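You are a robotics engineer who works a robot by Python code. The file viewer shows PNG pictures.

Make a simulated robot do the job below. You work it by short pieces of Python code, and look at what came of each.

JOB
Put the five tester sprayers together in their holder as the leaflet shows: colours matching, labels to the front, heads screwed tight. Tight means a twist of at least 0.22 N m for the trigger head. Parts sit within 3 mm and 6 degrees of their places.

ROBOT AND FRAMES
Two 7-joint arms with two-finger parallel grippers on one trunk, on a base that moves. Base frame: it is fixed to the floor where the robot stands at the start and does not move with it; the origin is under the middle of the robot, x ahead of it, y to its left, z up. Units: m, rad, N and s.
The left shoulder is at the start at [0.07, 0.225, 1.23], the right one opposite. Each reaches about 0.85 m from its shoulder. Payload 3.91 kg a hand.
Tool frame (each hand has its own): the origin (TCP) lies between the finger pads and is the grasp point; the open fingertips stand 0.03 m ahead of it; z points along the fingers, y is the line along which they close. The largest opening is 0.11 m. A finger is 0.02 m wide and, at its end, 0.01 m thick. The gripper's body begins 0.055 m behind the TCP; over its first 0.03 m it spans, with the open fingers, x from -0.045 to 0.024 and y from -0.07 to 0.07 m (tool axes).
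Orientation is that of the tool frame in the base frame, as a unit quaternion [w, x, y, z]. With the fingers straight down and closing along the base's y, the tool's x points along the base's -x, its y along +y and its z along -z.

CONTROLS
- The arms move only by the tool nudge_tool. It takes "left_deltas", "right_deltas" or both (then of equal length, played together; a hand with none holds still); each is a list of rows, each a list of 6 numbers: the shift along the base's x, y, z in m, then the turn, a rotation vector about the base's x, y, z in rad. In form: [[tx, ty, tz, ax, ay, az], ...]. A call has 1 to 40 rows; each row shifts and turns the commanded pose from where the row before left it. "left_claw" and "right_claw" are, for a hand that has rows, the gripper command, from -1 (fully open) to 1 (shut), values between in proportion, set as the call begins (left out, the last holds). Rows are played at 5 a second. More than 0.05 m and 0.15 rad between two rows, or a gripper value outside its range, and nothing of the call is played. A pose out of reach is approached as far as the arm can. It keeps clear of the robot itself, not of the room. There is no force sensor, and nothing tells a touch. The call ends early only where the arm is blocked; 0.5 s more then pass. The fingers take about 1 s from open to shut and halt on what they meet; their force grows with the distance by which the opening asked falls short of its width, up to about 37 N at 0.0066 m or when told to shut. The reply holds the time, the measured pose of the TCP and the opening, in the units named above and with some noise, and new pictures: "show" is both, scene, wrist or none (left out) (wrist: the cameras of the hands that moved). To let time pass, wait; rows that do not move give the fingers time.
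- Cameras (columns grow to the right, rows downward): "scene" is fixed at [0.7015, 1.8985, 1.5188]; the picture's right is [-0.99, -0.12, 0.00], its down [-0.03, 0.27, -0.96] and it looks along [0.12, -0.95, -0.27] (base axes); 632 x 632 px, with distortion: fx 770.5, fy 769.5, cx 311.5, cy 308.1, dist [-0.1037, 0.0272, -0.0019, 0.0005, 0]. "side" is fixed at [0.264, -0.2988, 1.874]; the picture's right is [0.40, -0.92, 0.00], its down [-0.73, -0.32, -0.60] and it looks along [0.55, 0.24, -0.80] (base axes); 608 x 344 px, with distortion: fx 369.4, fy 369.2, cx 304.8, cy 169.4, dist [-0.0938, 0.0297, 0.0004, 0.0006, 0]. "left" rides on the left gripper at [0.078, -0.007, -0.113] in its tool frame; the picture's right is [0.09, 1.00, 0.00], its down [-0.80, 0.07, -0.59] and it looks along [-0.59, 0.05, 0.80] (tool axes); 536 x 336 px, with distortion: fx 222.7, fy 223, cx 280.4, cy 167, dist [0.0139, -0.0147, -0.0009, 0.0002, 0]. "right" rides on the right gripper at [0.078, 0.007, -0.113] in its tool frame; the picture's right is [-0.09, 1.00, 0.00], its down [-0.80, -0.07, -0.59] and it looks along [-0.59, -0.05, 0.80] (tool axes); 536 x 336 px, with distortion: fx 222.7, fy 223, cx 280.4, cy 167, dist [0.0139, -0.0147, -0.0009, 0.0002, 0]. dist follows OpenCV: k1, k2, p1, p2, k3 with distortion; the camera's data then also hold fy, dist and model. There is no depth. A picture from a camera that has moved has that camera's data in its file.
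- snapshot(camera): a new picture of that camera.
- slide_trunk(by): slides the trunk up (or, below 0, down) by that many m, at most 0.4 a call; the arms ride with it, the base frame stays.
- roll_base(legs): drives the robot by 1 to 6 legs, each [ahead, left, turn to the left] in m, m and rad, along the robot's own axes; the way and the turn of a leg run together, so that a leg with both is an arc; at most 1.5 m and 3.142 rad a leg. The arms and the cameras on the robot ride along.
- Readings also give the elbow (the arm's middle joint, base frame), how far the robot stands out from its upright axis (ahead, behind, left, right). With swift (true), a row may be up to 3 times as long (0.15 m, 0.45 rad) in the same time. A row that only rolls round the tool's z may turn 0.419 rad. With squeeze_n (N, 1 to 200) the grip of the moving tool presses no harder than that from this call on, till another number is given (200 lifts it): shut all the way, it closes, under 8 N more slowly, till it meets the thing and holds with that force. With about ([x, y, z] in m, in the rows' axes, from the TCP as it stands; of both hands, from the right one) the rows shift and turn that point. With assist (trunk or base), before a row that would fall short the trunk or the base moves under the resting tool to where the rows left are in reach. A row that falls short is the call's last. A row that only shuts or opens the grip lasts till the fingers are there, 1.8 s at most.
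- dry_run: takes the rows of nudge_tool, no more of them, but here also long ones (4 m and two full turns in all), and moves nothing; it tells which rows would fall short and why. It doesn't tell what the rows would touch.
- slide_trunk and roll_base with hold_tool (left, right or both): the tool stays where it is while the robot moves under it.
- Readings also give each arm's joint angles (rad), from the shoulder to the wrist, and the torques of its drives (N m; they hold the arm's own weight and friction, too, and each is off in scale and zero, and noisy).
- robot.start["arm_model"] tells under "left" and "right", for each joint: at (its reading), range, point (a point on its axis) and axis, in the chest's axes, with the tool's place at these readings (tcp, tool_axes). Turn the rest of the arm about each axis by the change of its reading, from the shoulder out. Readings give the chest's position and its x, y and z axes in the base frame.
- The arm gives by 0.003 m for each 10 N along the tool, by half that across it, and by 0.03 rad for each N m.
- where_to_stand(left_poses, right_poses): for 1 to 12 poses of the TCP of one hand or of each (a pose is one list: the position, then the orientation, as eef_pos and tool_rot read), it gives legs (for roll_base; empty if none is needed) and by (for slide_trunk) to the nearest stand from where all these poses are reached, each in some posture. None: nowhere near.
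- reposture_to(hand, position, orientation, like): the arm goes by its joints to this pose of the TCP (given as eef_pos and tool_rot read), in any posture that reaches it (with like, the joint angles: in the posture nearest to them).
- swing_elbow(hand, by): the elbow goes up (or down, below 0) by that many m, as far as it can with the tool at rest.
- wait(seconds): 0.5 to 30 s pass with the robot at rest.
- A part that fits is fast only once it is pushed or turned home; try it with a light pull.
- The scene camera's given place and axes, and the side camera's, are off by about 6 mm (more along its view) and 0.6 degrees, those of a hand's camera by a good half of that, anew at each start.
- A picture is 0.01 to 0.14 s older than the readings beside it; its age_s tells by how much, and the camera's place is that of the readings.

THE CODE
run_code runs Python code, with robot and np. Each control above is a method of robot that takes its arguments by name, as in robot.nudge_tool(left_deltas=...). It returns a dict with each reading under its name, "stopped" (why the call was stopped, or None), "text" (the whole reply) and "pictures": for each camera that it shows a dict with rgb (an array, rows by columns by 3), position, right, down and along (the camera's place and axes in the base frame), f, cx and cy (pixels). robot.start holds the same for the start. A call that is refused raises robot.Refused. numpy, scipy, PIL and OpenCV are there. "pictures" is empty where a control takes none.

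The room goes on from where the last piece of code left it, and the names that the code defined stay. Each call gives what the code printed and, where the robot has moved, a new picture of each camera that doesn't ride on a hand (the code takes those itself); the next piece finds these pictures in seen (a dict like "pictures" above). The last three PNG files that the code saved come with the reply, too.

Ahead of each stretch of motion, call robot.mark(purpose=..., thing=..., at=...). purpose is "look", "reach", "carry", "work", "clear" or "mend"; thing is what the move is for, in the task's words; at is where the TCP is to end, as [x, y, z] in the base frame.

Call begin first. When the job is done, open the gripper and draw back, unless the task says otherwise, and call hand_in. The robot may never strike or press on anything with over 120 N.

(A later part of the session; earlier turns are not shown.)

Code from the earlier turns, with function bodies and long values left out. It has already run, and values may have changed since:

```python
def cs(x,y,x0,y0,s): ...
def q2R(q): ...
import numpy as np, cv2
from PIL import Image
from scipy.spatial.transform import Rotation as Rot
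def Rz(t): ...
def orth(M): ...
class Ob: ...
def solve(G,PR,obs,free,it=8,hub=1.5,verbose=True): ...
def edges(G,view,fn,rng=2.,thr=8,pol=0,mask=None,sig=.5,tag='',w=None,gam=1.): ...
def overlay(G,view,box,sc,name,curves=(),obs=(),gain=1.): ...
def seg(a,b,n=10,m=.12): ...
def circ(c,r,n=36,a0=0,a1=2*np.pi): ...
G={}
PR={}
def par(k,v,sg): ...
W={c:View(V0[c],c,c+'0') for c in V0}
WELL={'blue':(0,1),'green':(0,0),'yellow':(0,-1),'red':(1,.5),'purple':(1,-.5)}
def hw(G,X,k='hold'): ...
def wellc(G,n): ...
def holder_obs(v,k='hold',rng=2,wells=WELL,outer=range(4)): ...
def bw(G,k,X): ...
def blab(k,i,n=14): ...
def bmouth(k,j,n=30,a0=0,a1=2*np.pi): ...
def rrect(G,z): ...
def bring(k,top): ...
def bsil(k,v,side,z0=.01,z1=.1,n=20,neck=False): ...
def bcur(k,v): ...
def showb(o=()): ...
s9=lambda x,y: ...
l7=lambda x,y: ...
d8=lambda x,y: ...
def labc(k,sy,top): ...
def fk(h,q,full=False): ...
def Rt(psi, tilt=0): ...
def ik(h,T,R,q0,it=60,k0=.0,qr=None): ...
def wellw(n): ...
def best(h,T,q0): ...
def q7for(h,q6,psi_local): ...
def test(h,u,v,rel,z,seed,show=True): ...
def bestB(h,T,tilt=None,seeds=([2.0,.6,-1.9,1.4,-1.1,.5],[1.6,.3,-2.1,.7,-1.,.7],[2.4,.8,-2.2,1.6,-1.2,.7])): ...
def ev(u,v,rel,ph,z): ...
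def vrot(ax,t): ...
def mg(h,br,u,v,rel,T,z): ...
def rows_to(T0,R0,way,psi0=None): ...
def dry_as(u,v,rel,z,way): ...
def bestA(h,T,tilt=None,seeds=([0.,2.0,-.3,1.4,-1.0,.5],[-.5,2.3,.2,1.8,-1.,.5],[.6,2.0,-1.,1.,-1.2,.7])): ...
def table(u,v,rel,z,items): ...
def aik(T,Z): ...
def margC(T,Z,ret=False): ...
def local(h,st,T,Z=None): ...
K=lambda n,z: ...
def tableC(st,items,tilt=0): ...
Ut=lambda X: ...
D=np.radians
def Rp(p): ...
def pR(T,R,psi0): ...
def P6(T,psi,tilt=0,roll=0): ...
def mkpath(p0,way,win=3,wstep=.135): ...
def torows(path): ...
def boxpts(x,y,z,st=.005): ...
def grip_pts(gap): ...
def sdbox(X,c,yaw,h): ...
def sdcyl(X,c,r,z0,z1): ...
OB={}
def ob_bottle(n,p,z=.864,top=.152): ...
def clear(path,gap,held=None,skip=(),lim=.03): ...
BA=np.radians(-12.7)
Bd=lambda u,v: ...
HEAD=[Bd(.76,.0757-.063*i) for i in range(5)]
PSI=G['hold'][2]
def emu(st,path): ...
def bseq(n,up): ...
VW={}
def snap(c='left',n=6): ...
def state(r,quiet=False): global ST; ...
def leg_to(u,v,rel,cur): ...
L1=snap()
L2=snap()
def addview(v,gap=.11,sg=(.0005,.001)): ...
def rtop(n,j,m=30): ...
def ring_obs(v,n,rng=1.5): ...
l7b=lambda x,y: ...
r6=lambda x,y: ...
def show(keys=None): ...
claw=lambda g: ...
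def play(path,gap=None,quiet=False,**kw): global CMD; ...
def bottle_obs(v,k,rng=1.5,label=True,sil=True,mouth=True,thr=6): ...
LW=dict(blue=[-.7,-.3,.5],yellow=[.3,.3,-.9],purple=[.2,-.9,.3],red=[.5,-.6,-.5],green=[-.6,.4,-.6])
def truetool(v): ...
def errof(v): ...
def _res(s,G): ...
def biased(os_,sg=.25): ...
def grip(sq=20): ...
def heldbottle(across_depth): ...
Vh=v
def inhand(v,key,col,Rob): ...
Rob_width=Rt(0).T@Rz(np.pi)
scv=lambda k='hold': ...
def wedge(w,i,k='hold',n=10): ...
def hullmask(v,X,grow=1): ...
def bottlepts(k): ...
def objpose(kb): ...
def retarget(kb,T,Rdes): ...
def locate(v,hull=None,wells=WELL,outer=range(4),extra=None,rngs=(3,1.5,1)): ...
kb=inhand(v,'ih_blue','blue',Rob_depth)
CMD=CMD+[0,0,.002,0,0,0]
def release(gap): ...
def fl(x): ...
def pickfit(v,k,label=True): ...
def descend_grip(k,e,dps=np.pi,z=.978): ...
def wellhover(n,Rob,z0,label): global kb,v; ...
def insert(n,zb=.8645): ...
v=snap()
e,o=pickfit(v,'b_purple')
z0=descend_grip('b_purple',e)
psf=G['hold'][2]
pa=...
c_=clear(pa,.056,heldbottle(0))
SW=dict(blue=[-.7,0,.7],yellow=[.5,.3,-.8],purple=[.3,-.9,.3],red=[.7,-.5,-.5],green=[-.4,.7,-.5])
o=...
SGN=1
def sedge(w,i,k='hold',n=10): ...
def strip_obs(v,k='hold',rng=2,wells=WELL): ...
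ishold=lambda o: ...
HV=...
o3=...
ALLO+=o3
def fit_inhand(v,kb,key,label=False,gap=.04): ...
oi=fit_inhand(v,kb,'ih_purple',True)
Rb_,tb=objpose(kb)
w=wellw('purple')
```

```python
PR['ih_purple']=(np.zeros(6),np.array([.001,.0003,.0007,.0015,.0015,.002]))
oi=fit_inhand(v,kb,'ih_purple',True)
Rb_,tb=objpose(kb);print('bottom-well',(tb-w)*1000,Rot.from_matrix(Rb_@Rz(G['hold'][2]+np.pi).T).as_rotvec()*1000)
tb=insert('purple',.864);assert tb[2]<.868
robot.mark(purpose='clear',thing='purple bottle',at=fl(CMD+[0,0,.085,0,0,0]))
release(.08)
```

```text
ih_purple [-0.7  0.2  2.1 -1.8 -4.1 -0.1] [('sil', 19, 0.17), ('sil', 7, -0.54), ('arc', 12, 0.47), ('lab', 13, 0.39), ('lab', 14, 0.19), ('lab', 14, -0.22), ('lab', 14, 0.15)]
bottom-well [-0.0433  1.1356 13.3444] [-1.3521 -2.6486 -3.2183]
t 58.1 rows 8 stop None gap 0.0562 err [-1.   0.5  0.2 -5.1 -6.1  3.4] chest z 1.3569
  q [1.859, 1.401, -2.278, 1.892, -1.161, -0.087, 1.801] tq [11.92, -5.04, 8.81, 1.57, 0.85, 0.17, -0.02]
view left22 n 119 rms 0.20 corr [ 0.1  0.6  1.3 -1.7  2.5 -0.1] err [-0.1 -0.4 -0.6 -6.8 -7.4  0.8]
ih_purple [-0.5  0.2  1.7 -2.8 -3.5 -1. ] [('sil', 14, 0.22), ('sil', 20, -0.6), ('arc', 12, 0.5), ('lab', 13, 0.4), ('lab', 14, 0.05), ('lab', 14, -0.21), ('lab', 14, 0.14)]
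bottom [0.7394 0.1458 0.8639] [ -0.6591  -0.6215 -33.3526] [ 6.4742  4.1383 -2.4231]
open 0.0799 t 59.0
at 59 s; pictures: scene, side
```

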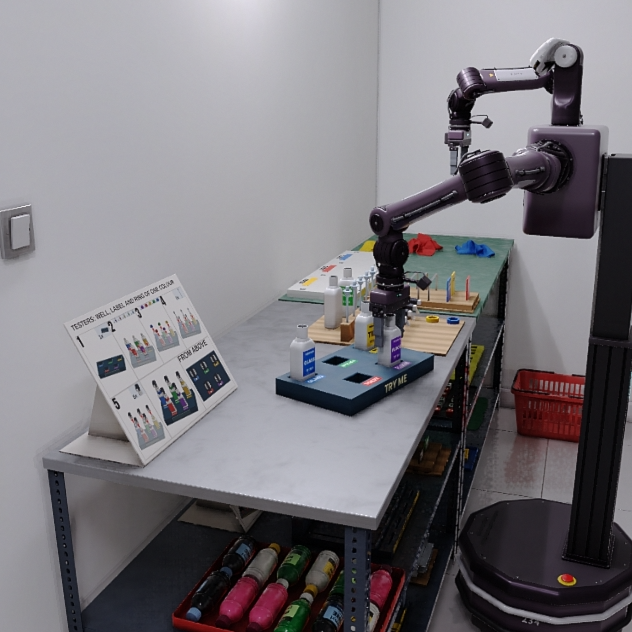

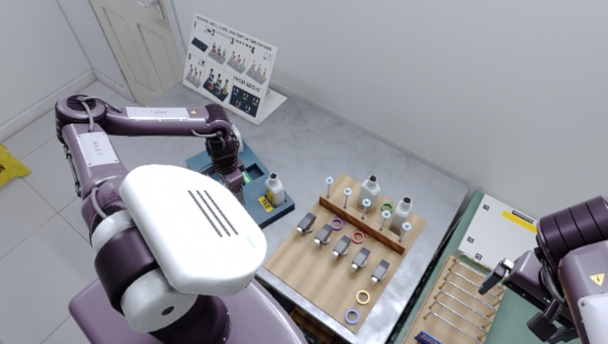

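```python
def asif(st,poses):
    u,v_,rel,z=st;B=Rz(D(-13.3))@[u,v_,0];hd=D(-13.3+rel);cur=ST['robot x, y, heading'];cz=ST['chest position'][2]
    q=np.array(poses,float);q[:,:3]=(q[:,:3]-[B[0],B[1],z])@Rz(hd)@Rz(cur[2]).T+[cur[0],cur[1],cz];q[:,3]+=cur[2]-hd;return q
def dry(poses):
    q=np.vstack([CMD,poses]);qq=[q[0]];idx=[]
    for j,(a_,b_) in enumerate(zip(q[:-1],q[1:])):
        n=int(abs(b_[3]-a_[3])/2.5)+1;qq+=[a_+(b_-a_)*(i+1)/n for i in range(n)];idx+=[j]*n
    t=robot.dry_run(left_deltas=torows(np.array(qq)))['text']
    return t[:150].replace('left hand would fall short','SHORT')+('' if 'every' in t else ' idx'+str(idx))
def bseq(n,ps,psf,via):
    p=G['b_'+n];w=wellw(n)
    return [P6([*p[:2],1.07],ps),P6([*p[:2],.978],ps),P6([*p[:2],1.035],ps)]+[P6([*x,1.035],ps+(psf-ps)*f) for x,f in via]+[P6([*w[:2],1.03],psf),P6([*w[:2],.975],psf),P6([*w[:2],1.07],psf)]
up=CMD+[0,0,.09,0,0,0]
red=bseq('red',G['b_red'][2]-np.pi,PSI,[((.94,-.1),.4),((.905,.1),.9)]);green=bseq('green',G['b_green'][2]-np.pi,PSI,[((.92,-.22),.3),((.92,.05),.9)])
for st in[(.28,-.2,-10),(.28,-.18,-8),(.28,-.17,-6),(.28,-.2,-7),(.28,-.15,-8)]:
    for z in(1.36,1.39,1.42):
        print(st,z,'| red',dry(np.vstack([up,asif((*st,z),red)])),'| green',dry(np.vstack([up,asif((*st,z),green)])))
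```

```text
(0.28, -0.2, -10) 1.36 | red every row is in reach | green every row is in reach
(0.28, -0.2, -10) 1.39 | red every row is in reach | green every row is in reach
(0.28, -0.2, -10) 1.42 | red every row is in reach | green every row is in reach
(0.28, -0.18, -8) 1.36 | red every row is in reach | green every row is in reach
(0.28, -0.18, -8) 1.39 | red every row is in reach | green every row is in reach
(0.28, -0.18, -8) 1.42 | red every row is in reach | green every row is in reach
(0.28, -0.17, -6) 1.36 | red every row is in reach | green every row is in reach
(0.28, -0.17, -6) 1.39 | red every row is in reach | green every row is in reach
(0.28, -0.17, -6) 1.42 | red every row is in reach | green SHORT: row 3 (row 3: joint 3 at its end (1 is at the shoulder); short by 0.023 m and 0.0 rad; another posture of the arm reaches  idx[0, 1, 2, 3, 4, 5, 6, 7, 8]
(0.28, -0.2, -7) 1.36 | red every row is in reach | green every row is in reach
(0.28, -0.2, -7) 1.39 | red every row is in reach | green every row is in reach
(0.28, -0.2, -7) 1.42 | red every row is in reach | green every row is in reach
(0.28, -0.15, -8) 1.36 | red every row is in reach | green every row is in reach
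(0.28, -0.15, -8) 1.39 | red every row is in reach | green every row is in reach
(0.28, -0.15, -8) 1.42 | red every row is in reach | green SHORT: row 3 (row 3: joint 3 at its end (1 is at the shoulder); short by 0.019 m and 0.0 rad; another posture of the arm reaches  idx[0, 1, 2, 3, 4, 5, 6, 7, 8]
at 59 s; pictures: scene, side
```

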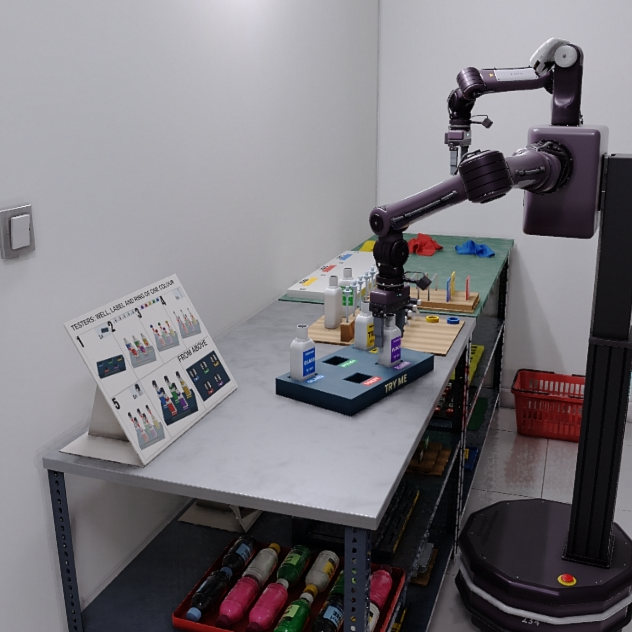

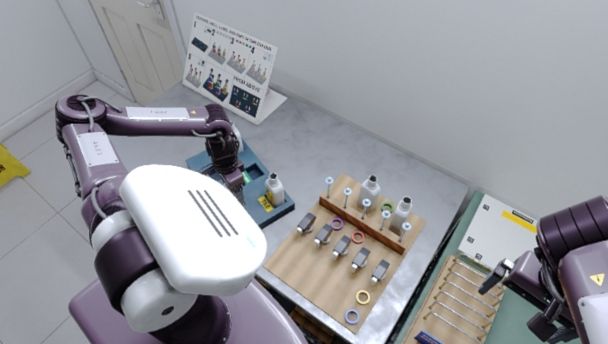

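```python
i1=overlay(G,VW['left18'],(85,55,205,175),7,None,gain=1.3);i2=overlay(G,VW['left21'],(60,130,180,215),7,None,gain=1.3)
im=np.zeros((840,1680,3),np.uint8);im[:,:840]=i1;im[:i2.shape[0],840:]=i2;Image.fromarray(im).save('a.png')
overlay(G,VW['left16'],(300,0,500,160),7,'b.png',gain=1.3)
overlay(G,VW['left20'],(290,30,490,210),6,'c.png',gain=1.3)
```

```text
at 59 s; pictures: a.png, b.png, c.png
```

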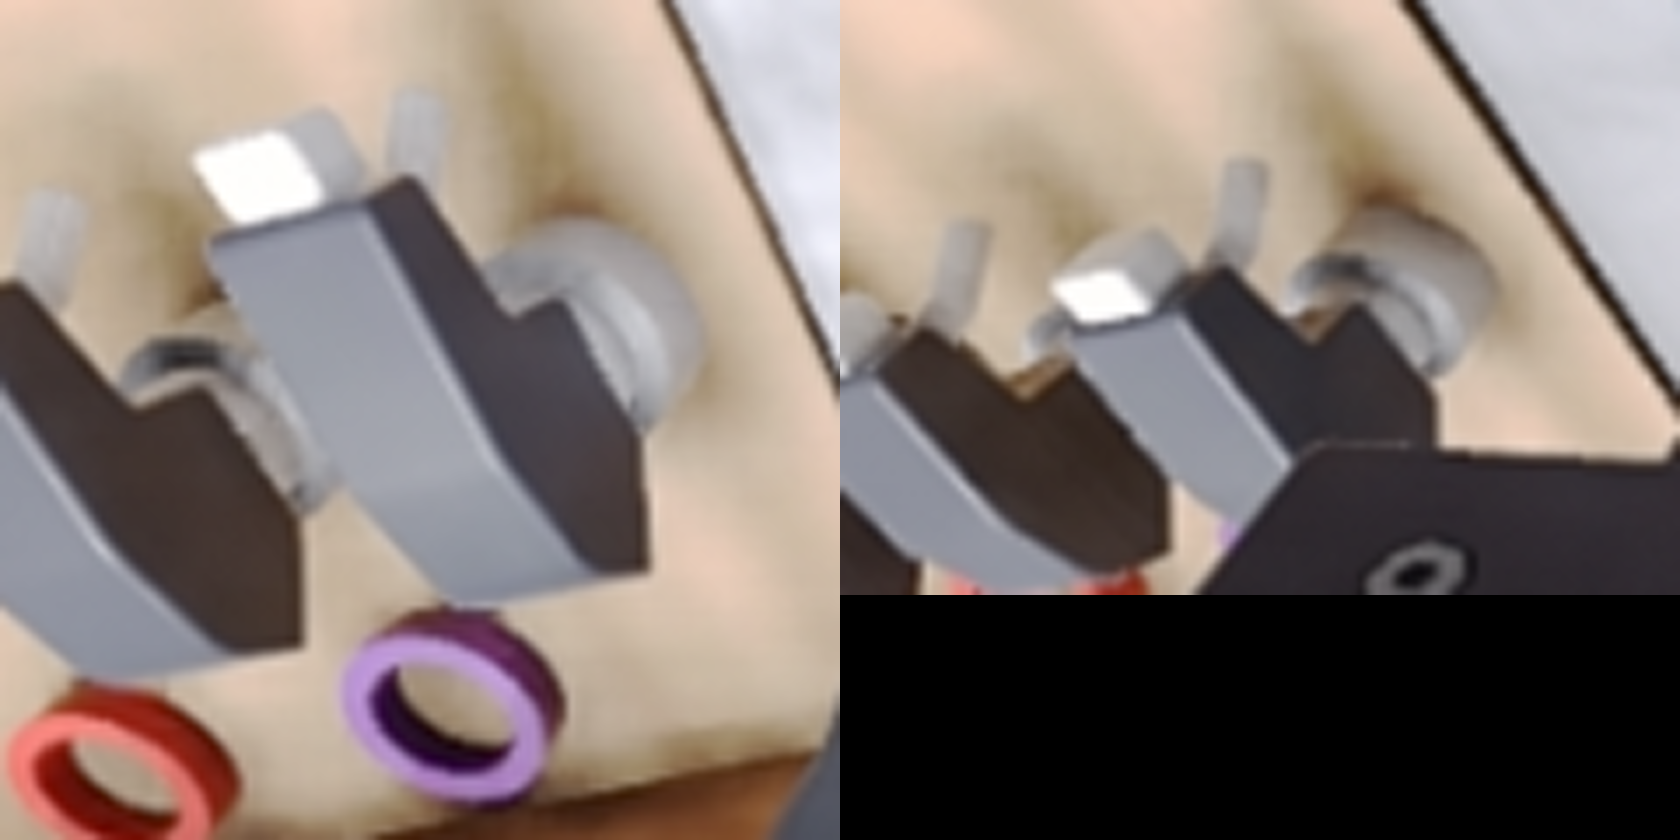

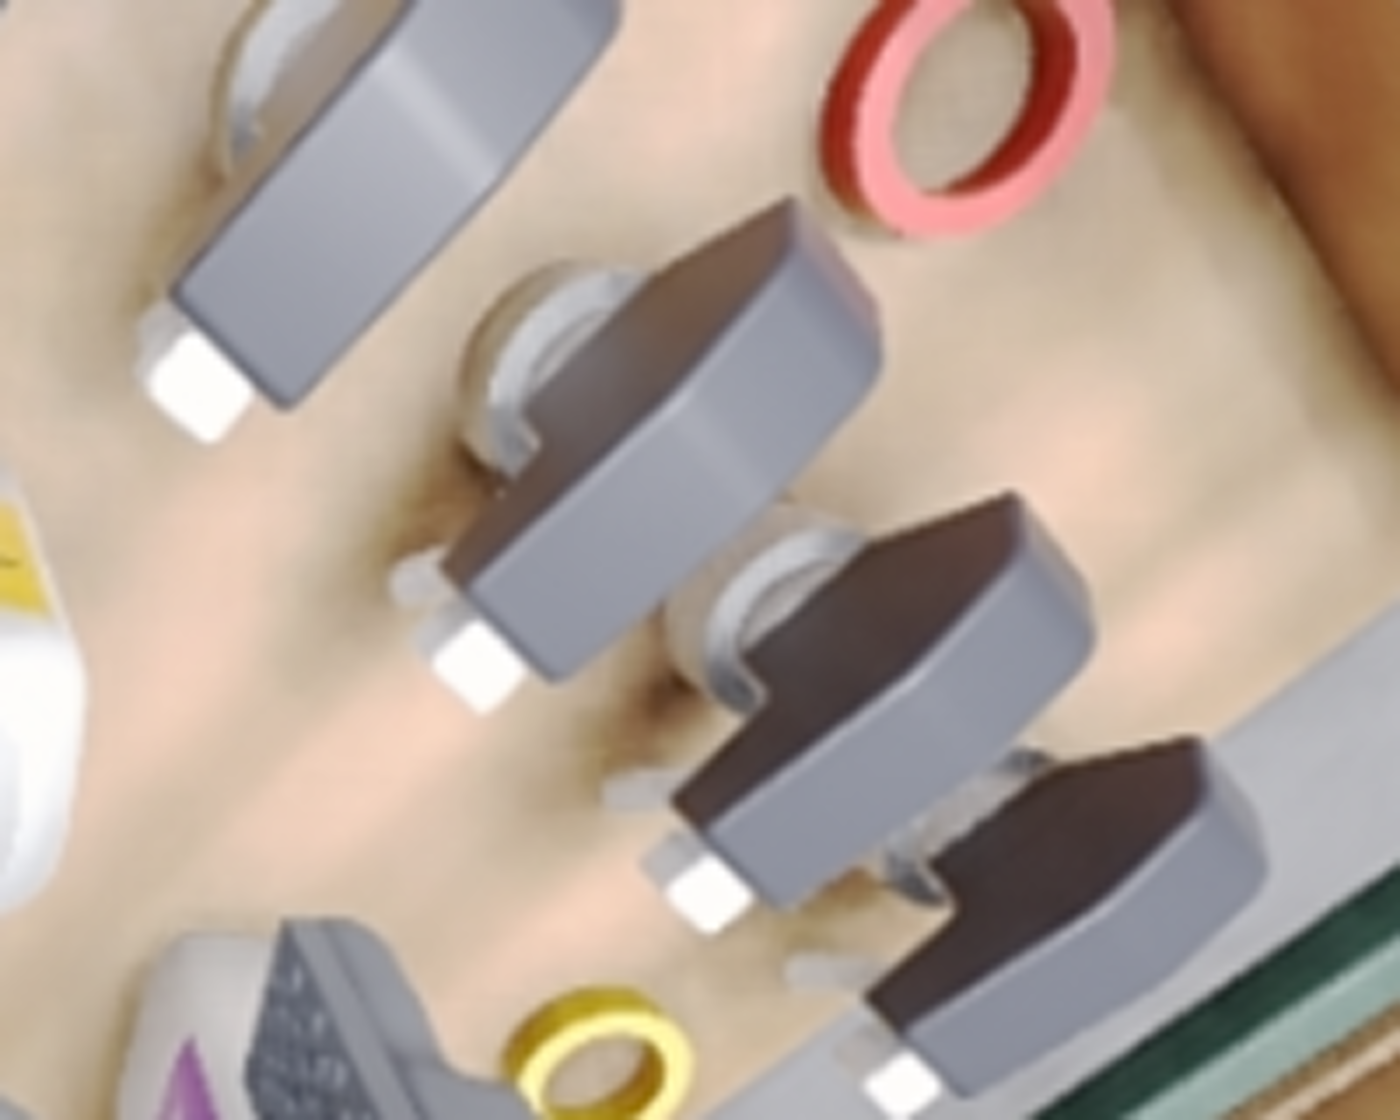

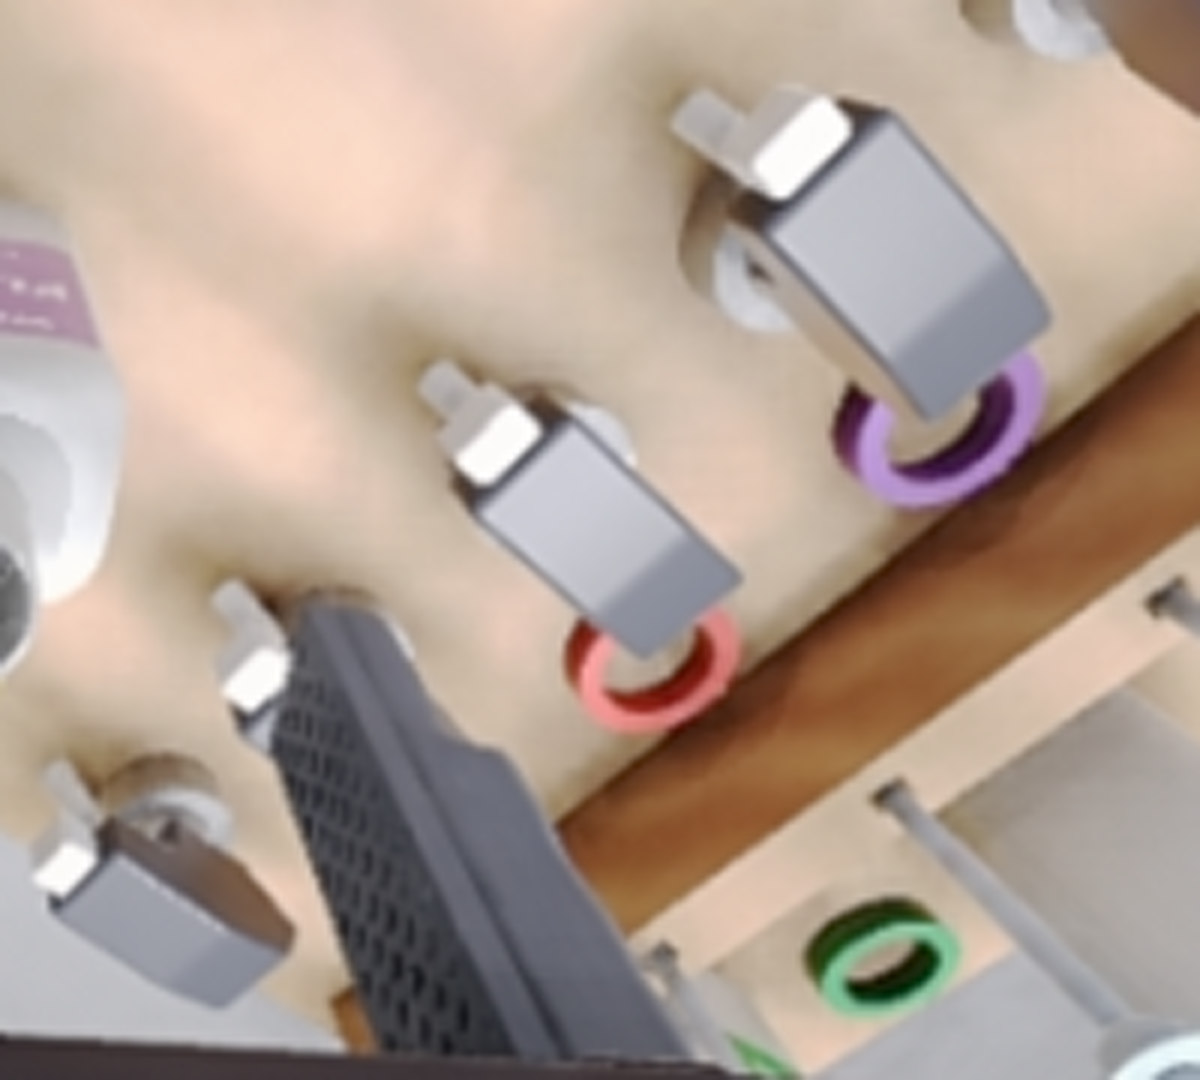

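```python
HP='ABCDEFGH'
init=dict(A=(.035,.07),B=(.035,.052),C=(.013,.048),D=(.013,.03),E=(-.014,.03),F=(-.032,.05),G=(-.028,.062),H=(-.008,.072))
for k_ in HP:par('hp'+k_,init[k_],.02)
par('hwid',.0105,.003);par('collar',[.0165,.02],.005)
for i in range(5):par('hd%d'%i,[*HEAD[i],BA+np.pi],[.01,.01,.05])
def hpt(k,c,sy):return lambda G:bw(G,k,[[G['hp'+c][0],sy*G['hwid'][0],G['hp'+c][1]]])
CL={('left18',85,55,7):{0:'A-368,203 B-413,175 C-513,317 D-565,298 E-643,432 F-650,570 G-590,570 H-495,455 A+208,243 G+455,603',1:'B-15,283 C-135,407 D-205,386 E-301,517 F-303,645 G-235,652 H-105,550'},
('left21',60,130,7):{0:'A-343,315 B-382,264 C-472,345 D-520,305 E-597,397 A+230,335',1:'B-87,328 C-185,402 D-232,369 E-328,480 F-330,550 G-275,574 H-172,527 A-40,372'},
('left16',300,0,7):{1:'A-172,297 A+287,410 H+500,183 H-395,42',2:'A-464,590 B-440,568 D-522,412 F-790,197 G-795,255 H-675,405 A+558,683 G+882,360',3:'A-705,832 B-670,798 C-768,697 D-741,660 E-865,547 F-1012,490 G-1018,552 H-900,688 A+785,908 G+1097,635',4:'A-902,1035 B-865,997 C-957,910 D-928,866 E-1055,772 F-1197,737 G-1205,790 H-1093,912 A+968,1098 G+1268,868'},
('left20',290,30,6):{1:'A-888,110 A+765,228 G-1053,320 G+928,422 B+730,207',2:'A-568,416 A+474,510 G-744,578 G+648,660',4:'A-113,849 A+50,905 B-110,817 F-292,937 G-283,960 G+222,1008'},
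('right2',390,0,6):{4:'A-321,474 A+232,485 B+203,480 F+163,687 G+197,683 G-278,668',3:'A-571,430 A+485,440 B+452,434 F+383,652 G+420,645',2:'A-821,393 A+733,402 B+692,393 F+605,615'}}
oh=[]
for (vn,x0,y0,sc),dd in CL.items():
    for i,t_ in dd.items():
        for w_ in t_.split():oh.append(Ob(VW[vn],hpt('hd%d'%i,w_[0],-1 if w_[1]=='-' else 1),cs(*map(float,w_[2:].split(',')),x0,y0,sc),sig=.5,tag='hp%d'%i+w_[:2]))
HK=['hp'+c for c in HP]+['hwid']+['hd%d'%i for i in range(5)]
SD=solve(G,PR,oh,HK,verbose=False)
def hcol(k,top=1,n=40,a0=0,a1=2*np.pi):return lambda G:bw(G,k,circ([0,0,G['collar'][1]*top],G['collar'][0],n,a0,a1))
def hprof(k,sy):return lambda G:bw(G,k,[[G['hp'+c][0],sy*G['hwid'][0],G['hp'+c][1]] for c in HP+'A'])
hcur=lambda k:[hprof(k,1),hprof(k,-1),hcol(k,1),hcol(k,0)]
show(['hp','hwid','hd']);print([(o.tag,o.view.name,o.res(G).round(1)) for o in oh if abs(o.res(G)).max()>1.2])
HC=sum([hcur('hd%d'%i) for i in range(5)],[])
i1=overlay(G,VW['left18'],(85,55,205,175),7,None,HC,gain=1.3);i2=overlay(G,VW['left21'],(60,130,180,215),7,None,HC,gain=1.3)
im=np.zeros((840,1680,3),np.uint8);im[:,:840]=i1;im[:i2.shape[0],840:]=i2;Image.fromarray(im).save('a.png')
overlay(G,VW['left16'],(300,0,500,160),7,'b.png',HC,gain=1.3)
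overlay(G,L2,(155,0,390,80),7,'c.png',HC,gain=1.3)
```

```text
hdim [0.1048 0.1796 0.038 ] None
hpA [0.0339 0.0615] [0.0038 0.0002]
hpB [0.034  0.0489] [0.0038 0.0003]
hpC [0.0127 0.0451] [0.0038 0.0004]
hpD [0.0103 0.0305] [0.0038 0.0005]
hpE [-0.0139  0.03  ] [0.0038 0.0005]
hpF [-0.0296  0.046 ] [0.0038 0.0004]
hpG [-0.023   0.0587] [0.0038 0.0003]
hpH [-0.0001  0.0658] [0.0038 0.0004]
hwid [0.0115] [0.0001]
hd0 [ 0.7583 -0.0941  2.9143] [0.0037 0.0009 0.0076]
hd1 [ 0.7443 -0.1554  2.9145] [0.0037 0.0009 0.0054]
hd2 [ 0.7294 -0.2165  2.9301] [0.0037 0.0008 0.0056]
hd3 [ 0.7154 -0.2775  2.938 ] [0.0037 0.0008 0.0073]
hd4 [ 0.7015 -0.3393  2.9276] [0.0037 0.0008 0.0069]
[('hp1D-', 'left21', array([ 2. , -1.1])), ('hp1E-', 'left21', array([ 0.1, -4.9])), ('hp1H-', 'left21', array([-1.5, -0.3])), ('hp1A-', 'left16', array([ 1.3, -2. ])), ('hp1A+', 'left16', array([ 1. , -1.4])), ('hp1H-', 'left16', array([-1.2,  0.2])), ('hp2G-', 'left16', array([ 0. , -1.2])), ('hp4H-', 'left16', array([ 1.2, -0.1])), ('hp4F-', 'left20', array([ 0.4, -1.4])), ('hp4G-', 'left20', array([ 0.6, -1.6])), ('hp4G+', 'right2', array([-1.4, -0.3]))]
at 59 s; pictures: a.png, b.png, c.png
```

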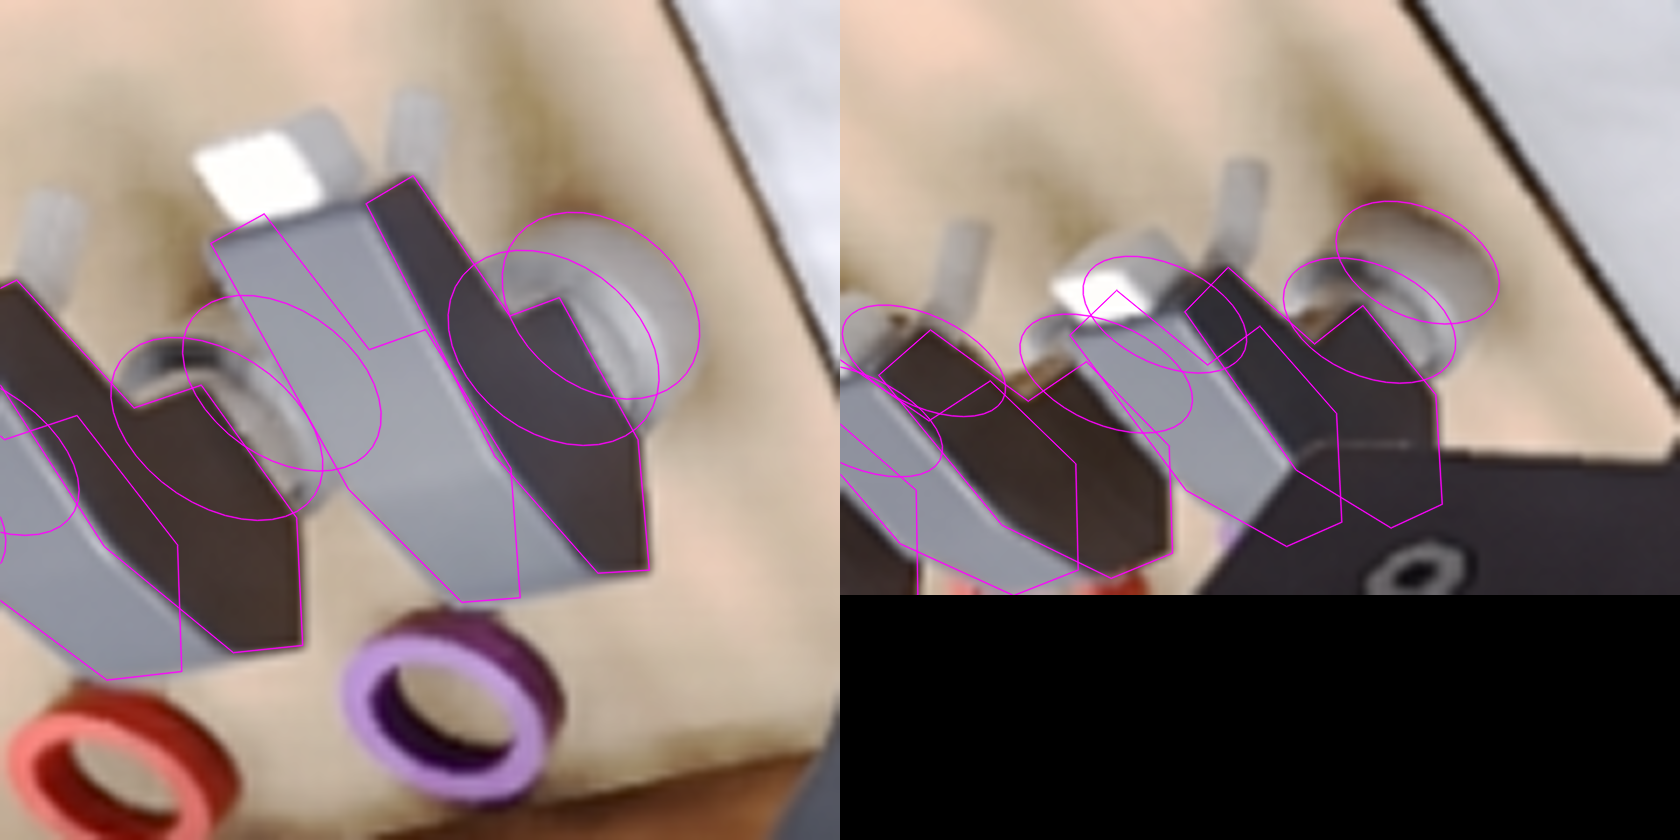

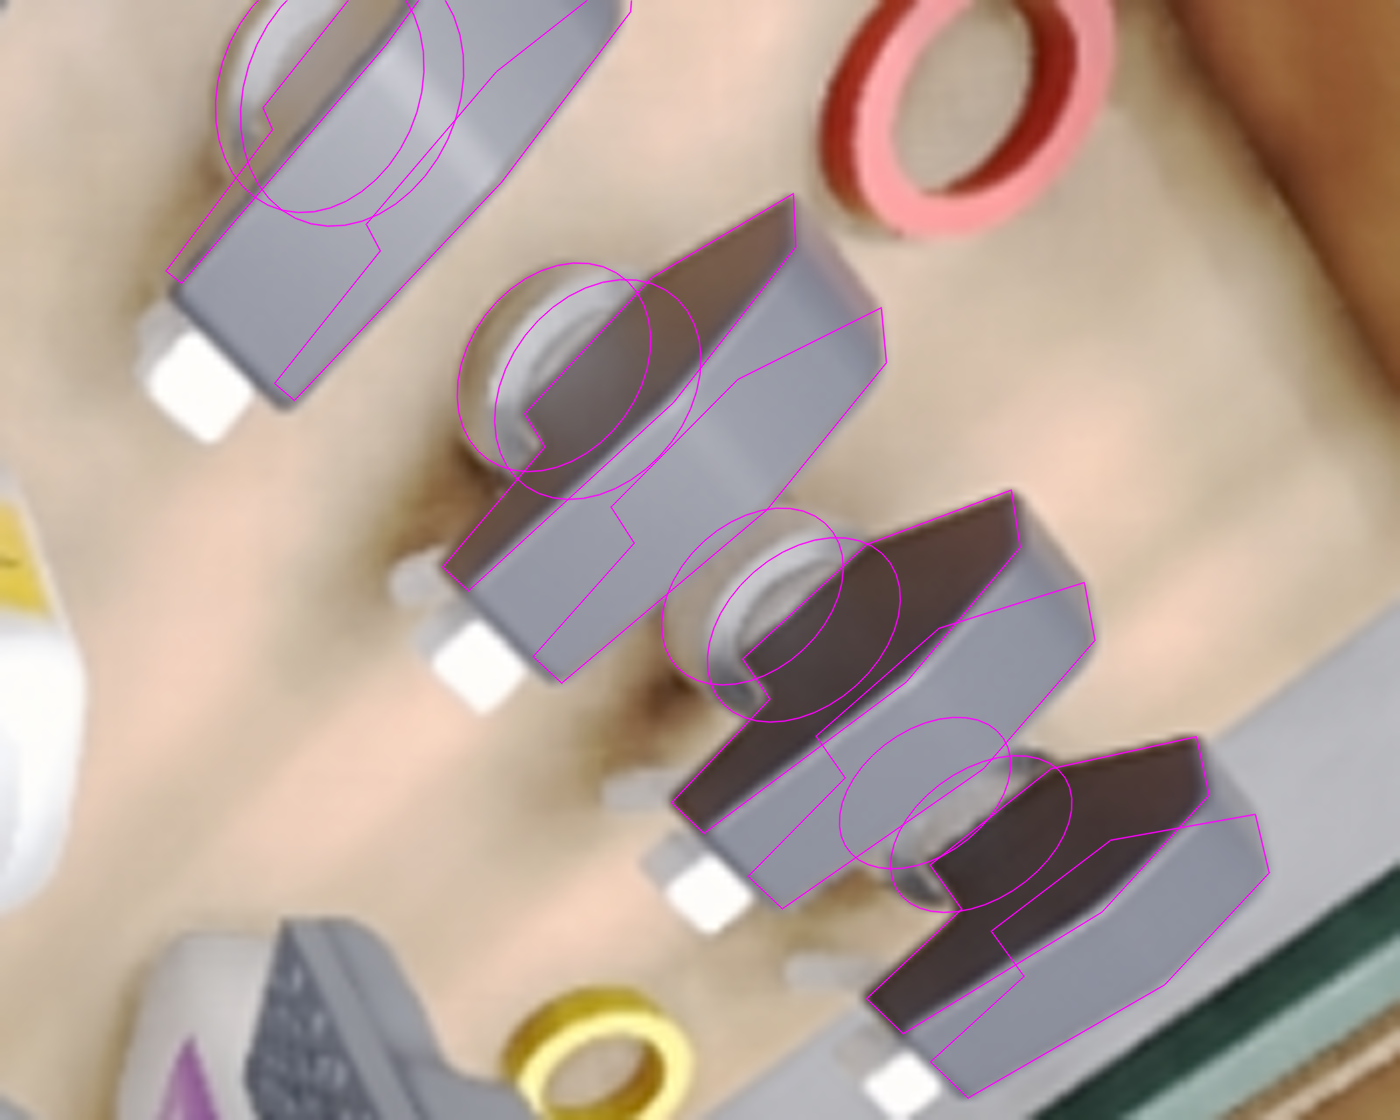

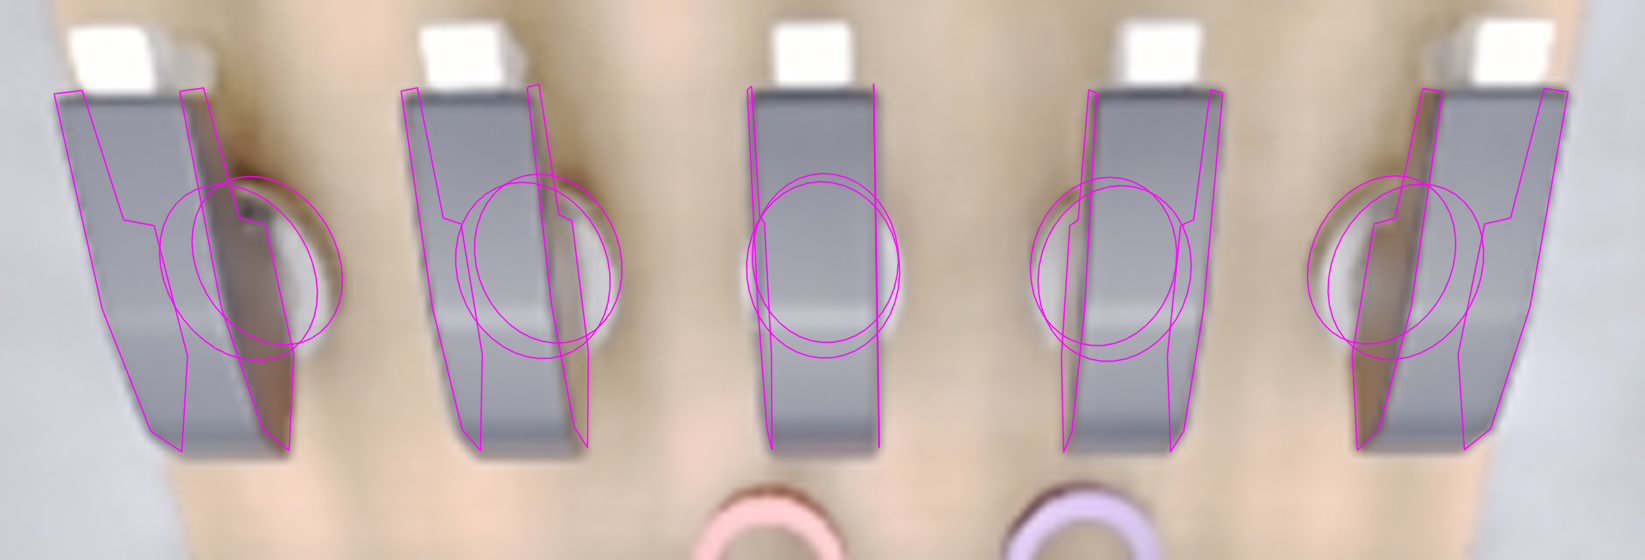

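```python
def sdpoly(P2,poly):
    d=np.full(P2.shape[:-1],1e9);ins=np.ones(P2.shape[:-1],bool)
    for a_,b_ in zip(poly,np.roll(poly,-1,0)):
        e=b_-a_;w_=P2-a_;t=np.clip(w_@e/(e@e),0,1);d=np.minimum(d,np.linalg.norm(w_-t[...,None]*e,axis=-1));ins&=(e[0]*w_[...,1]-e[1]*w_[...,0])>=0
    return np.where(ins,-d,d)
hpoly=np.array([(.046,.03),(.046,.061),(.034,.0625),(0,.0665),(-.023,.059),(-.030,.046),(-.014,.028)])
def ob_head(n,p,z=.864):
    def f(X):
        L=(X-[p[0],p[1],z])@Rz(p[2]);a_=sdpoly(L[...,[0,2]],hpoly);b_=np.abs(L[...,1])-.012
        return np.minimum(np.where((a_>0)|(b_>0),np.hypot(np.maximum(a_,0),np.maximum(b_,0)),np.maximum(a_,b_)),sdcyl(X,p,.018,z,z+.03))
    OB[n]=f
for i in range(5):ob_head('H%d'%i,G['hd%d'%i].copy())
TUBE=[G['hole%d'%i].copy() for i in range(5)]
for i,t_ in enumerate(TUBE):OB['T%d'%i]=lambda X,c=t_:np.minimum(sdcyl(X,c,.004,.9,1.02),sdcyl(X,c,.012,.994,1.009))
OB['rack']=lambda X:sdbox(X,np.r_[TUBE[2],.89],BA,[.013,.148,.026])
def ringpose(n,ps,tilt,depth=.008,top=.878):
    R=Rt(ps,tilt);zt=.03-(depth-.0*abs(np.sin(tilt)))/np.cos(tilt)
    return P6(np.r_[G['r_'+n],top]-R[:,2]*zt,ps,tilt)
for n in('purple','red'):
    for ps in(BA,BA-np.pi):
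        for tl in(6,9,12,15,18):
            t_=D(tl)*(1 if ps==BA else -1);g=ringpose(n,ps,t_)
            print(n,round(np.degrees(ps)),tl,clear(np.array([g,g+[0,0,.05,0,0,0],g+[0,0,.1,0,0,0]]),.052,lim=.025,skip=('Bred','Bgreen')))
for tl in(0,5,10,15):
    g=ringpose('green',BA-np.pi,-D(tl));print('green',tl,clear(np.array([g,g+[0,0,.05,0,0,0],g+[0,0,.1,0,0,0]]),.055,lim=.04,skip=('Bred','Bgreen')))
wg_=wellw('green')
for st in[(.28,-.2,-10),(.28,-.2,-14),(.28,-.18,-12),(.28,-.17,-15)]:
    for z in(1.36,1.33):
        o=[]
        for tl in(0,8):
            g=ringpose('green',BA-np.pi,-D(tl));seq=[g+[0,0,.17,0,0,0],g,g+[0,0,.18,0,0,0],P6([*wg_[:2],1.07],D(-170),-D(tl)),P6([*wg_[:2],1.01],D(-170),-D(tl))]
            o.append(dry(np.vstack([up,asif((*st,z),seq)]))[:70])
        print(st,z,o,dry(np.vstack([up,asif((*st,z),red)]))[:50],dry(np.vstack([up,asif((*st,z),green)]))[:50])
```

```text
purple -13 6 {'T0': 11, 'T1': -5, 'T2': 11, 'rack': 17, 'H0': 22, 'H1': 24, 'H2': 22, 'board': 4}
purple -13 9 {'T0': 15, 'T1': -3, 'T2': 15, 'rack': 16, 'H0': 20, 'H1': 22, 'H2': 20, 'board': 3}
purple -13 12 {'T0': 20, 'T1': 2, 'T2': 20, 'rack': 16, 'H0': 19, 'H1': 21, 'H2': 18, 'board': 3}
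purple -13 15 {'T0': 24, 'T1': 7, 'T2': 24, 'rack': 15, 'H0': 17, 'H1': 19, 'H2': 17, 'board': 2}
purple -13 18 {'T1': 12, 'rack': 15, 'H0': 15, 'H1': 17, 'H2': 15, 'board': 2}
purple -193 6 {'T0': 11, 'T1': 1, 'T2': 11, 'rack': 17, 'H0': 22, 'H1': 24, 'H2': 22, 'board': 4}
purple -193 9 {'T0': 15, 'T1': -2, 'T2': 15, 'rack': 16, 'H0': 20, 'H1': 22, 'H2': 20, 'board': 3}
purple -193 12 {'T0': 20, 'T1': -1, 'T2': 20, 'rack': 16, 'H0': 19, 'H1': 21, 'H2': 18, 'board': 3}
purple -193 15 {'T0': 24, 'T1': -1, 'T2': 24, 'rack': 15, 'H0': 17, 'H1': 19, 'H2': 17, 'board': 2}
purple -193 18 {'T1': -1, 'rack': 15, 'H0': 15, 'H1': 17, 'H2': 15, 'board': 2}
red -13 6 {'T1': 12, 'T2': -6, 'T3': 6, 'rack': 16, 'H2': 22, 'H3': 22, 'board': 4}
red -13 9 {'T1': 16, 'T2': -4, 'T3': 8, 'rack': 16, 'H2': 20, 'H3': 20, 'board': 3}
red -13 12 {'T1': 20, 'T2': 1, 'T3': 10, 'rack': 15, 'H1': 24, 'H2': 18, 'H3': 18, 'board': 3}
red -13 15 {'T1': 24, 'T2': 6, 'T3': 14, 'rack': 15, 'H1': 20, 'H2': 16, 'H3': 16, 'board': 2}
red -13 18 {'T2': 11, 'T3': 17, 'rack': 15, 'H1': 17, 'H2': 14, 'H3': 14, 'board': 2}
red -193 6 {'T1': 12, 'T2': 1, 'T3': 11, 'rack': 16, 'H2': 22, 'H3': 22, 'board': 4}
red -193 9 {'T1': 16, 'T2': -2, 'T3': 15, 'rack': 16, 'H2': 20, 'H3': 20, 'board': 3}
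red -193 12 {'T1': 20, 'T2': -1, 'T3': 19, 'rack': 15, 'H1': 24, 'H2': 18, 'H3': 18, 'board': 3}
red -193 15 {'T1': 24, 'T2': -1, 'T3': 21, 'rack': 15, 'H1': 20, 'H2': 16, 'H3': 16, 'board': 2}
red -193 18 {'T2': -1, 'T3': 22, 'rack': 15, 'H1': 17, 'H2': 14, 'H3': 14, 'board': 2}
green 0 {'board': 5}
green 5 {'T2': 32, 'T3': 32, 'board': 4}
green 10 {'T2': 22, 'T3': 21, 'board': 3}
green 15 {'T1': 40, 'T2': 11, 'T3': 11, 'T4': 35, 'board': 2}
(0.28, -0.2, -10) 1.36 ['SHORT: row 4 (row 4: joint 3 at its end (1 is at the shoulder); short ', 'every row is in reach'] every row is in reach every row is in reach
(0.28, -0.2, -10) 1.33 ['every row is in reach', 'every row is in reach'] SHORT: row 10 (row 10: joint 3, 5 at its end (1 is every row is in reach
(0.28, -0.2, -14) 1.36 ['every row is in reach', 'every row is in reach'] every row is in reach every row is in reach
(0.28, -0.2, -14) 1.33 ['every row is in reach', 'every row is in reach'] every row is in reach every row is in reach
(0.28, -0.18, -12) 1.36 ['SHORT: row 4 (row 4: joint 3 at its end (1 is at the shoulder); short ', 'every row is in reach'] every row is in reach every row is in reach
(0.28, -0.18, -12) 1.33 ['every row is in reach', 'every row is in reach'] SHORT: row 10 (row 10: joint 5 at its end (1 is at every row is in reach
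(0.28, -0.17, -15) 1.36 ['every row is in reach', 'every row is in reach'] every row is in reach every row is in reach
(0.28, -0.17, -15) 1.33 ['SHORT: row 6 (row 6: joint 3, 5 at its end (1 is at the shoulder); sho', 'every row is in reach'] every row is in reach SHORT: row 9 (row 9: joint 3, 5 at its end (1 is a
at 59 s; pictures: scene, side
```

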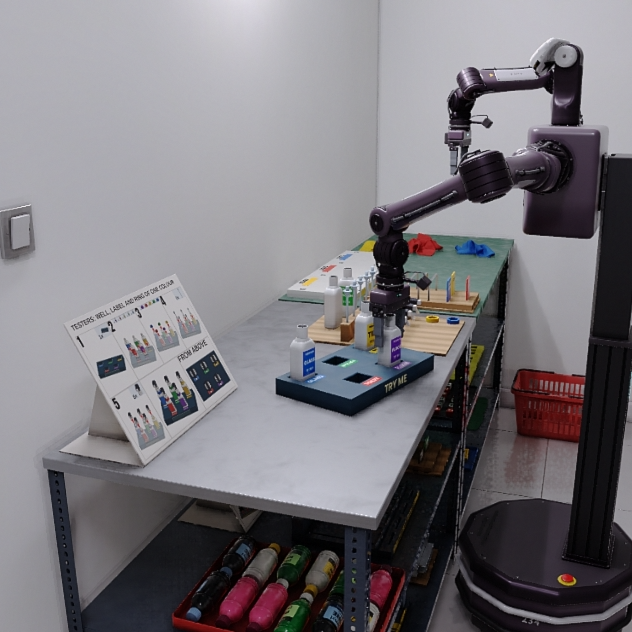

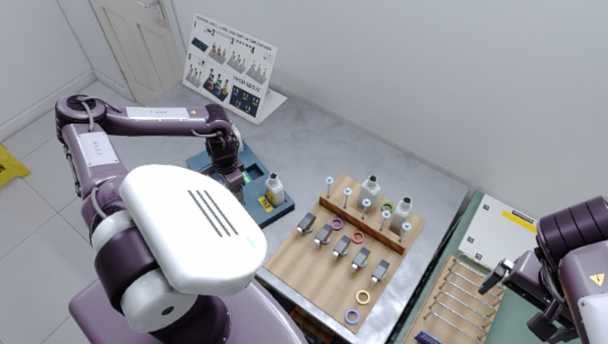

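```python
S2=(.277,-.2,-12.5,ST['chest position'][2]);p=G['b_red'];ps=p[2]-np.pi
pre=asif(S2,[P6([*p[:2],1.075],ps)])[0];print(pre)
pa=mkpath(CMD,[(CMD+[0,0,.07,0,0,0],.025),(CMD+[.015,-.015,.1,-.15,0,0],.03),(pre,.042)]);c_=clear(pa,.08);print(len(pa),c_,robot.dry_run(left_deltas=torows(pa))['text'])
assert min(c_.values())>8
robot.mark(purpose='reach',thing='red bottle',at=[float(p[0]),float(p[1]),.978])
r=play(pa)
def roll_to(u,v_,rel):
    global CMD
    c0=np.array(ST['robot x, y, heading']);leg,B=leg_to(u,v_,rel,c0);r=robot.roll_base(legs=[leg]);R,t=state(r,True);c1=np.array(r['robot x, y, heading'])
    pred=CMD.copy();pred[:3]=Rz(c1[2]-c0[2])@(CMD[:3]-[c0[0],c0[1],0])+[c1[0],c1[1],0];pred[3]+=c1[2]-c0[2]
    m=pR((t+np.array(r['left_eef_pos']))/2,orth(R+q2R(r['left_tool_rot'])),pred[3]);CMD=(pred+m)/2
    print('rolled',r['stopped'],c1,'aim',B[:2],D(-13.3+rel),'meas-pred',((m-pred)*1000).round(1));return r
r=roll_to(*S2[:3]);print(CMD)
v=snap();addview(v,.08,(.001,.002))
e,o=pickfit(v,'b_red');ALLO+=o
overlay(G,v,(100,0,460,210),4,'a.png',bcur('b_red',v)+bcur('b_green',v)+[rtop('green',1)],o)
```

```text
[ 0.9367 -0.0082  1.075  -3.2845  0.      0.    ]
27 {'Bpurple': 13} every row is in reach
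t 64.7 rows 26 stop None gap 0.0799 err [ 1.5 -2.  -0.5 -2.4  6.1 -1.1] chest z 1.3612
  q [1.833, 0.559, -2.239, 1.065, -1.203, 0.445, -0.892] tq [21.99, -1.48, 5.51, -4.65, -0.06, -0.09, -0.02]
rolled None [ 0.2241 -0.2556 -0.45  ] aim [ 0.2236 -0.2584] -0.45029494701453704 meas-pred [-1.5 -6.6  0.4 -2.5  3.7 -1.4]
[ 0.9105 -0.2326  1.0752 -3.4288  0.0018 -0.0007]
b_red [ 0.9106 -0.2322 -0.3659] -20.96677286908279 err [-0.1 -3.4 -0.4 -0.5  3.5  0.5] rms 0.20 [('mo', 47), ('lab0', 14), ('lab1', 14), ('lab2', 14), ('lab3', 14), ('sil', 20), ('sil', 3)]
at 67 s; pictures: scene, side, a.png
```

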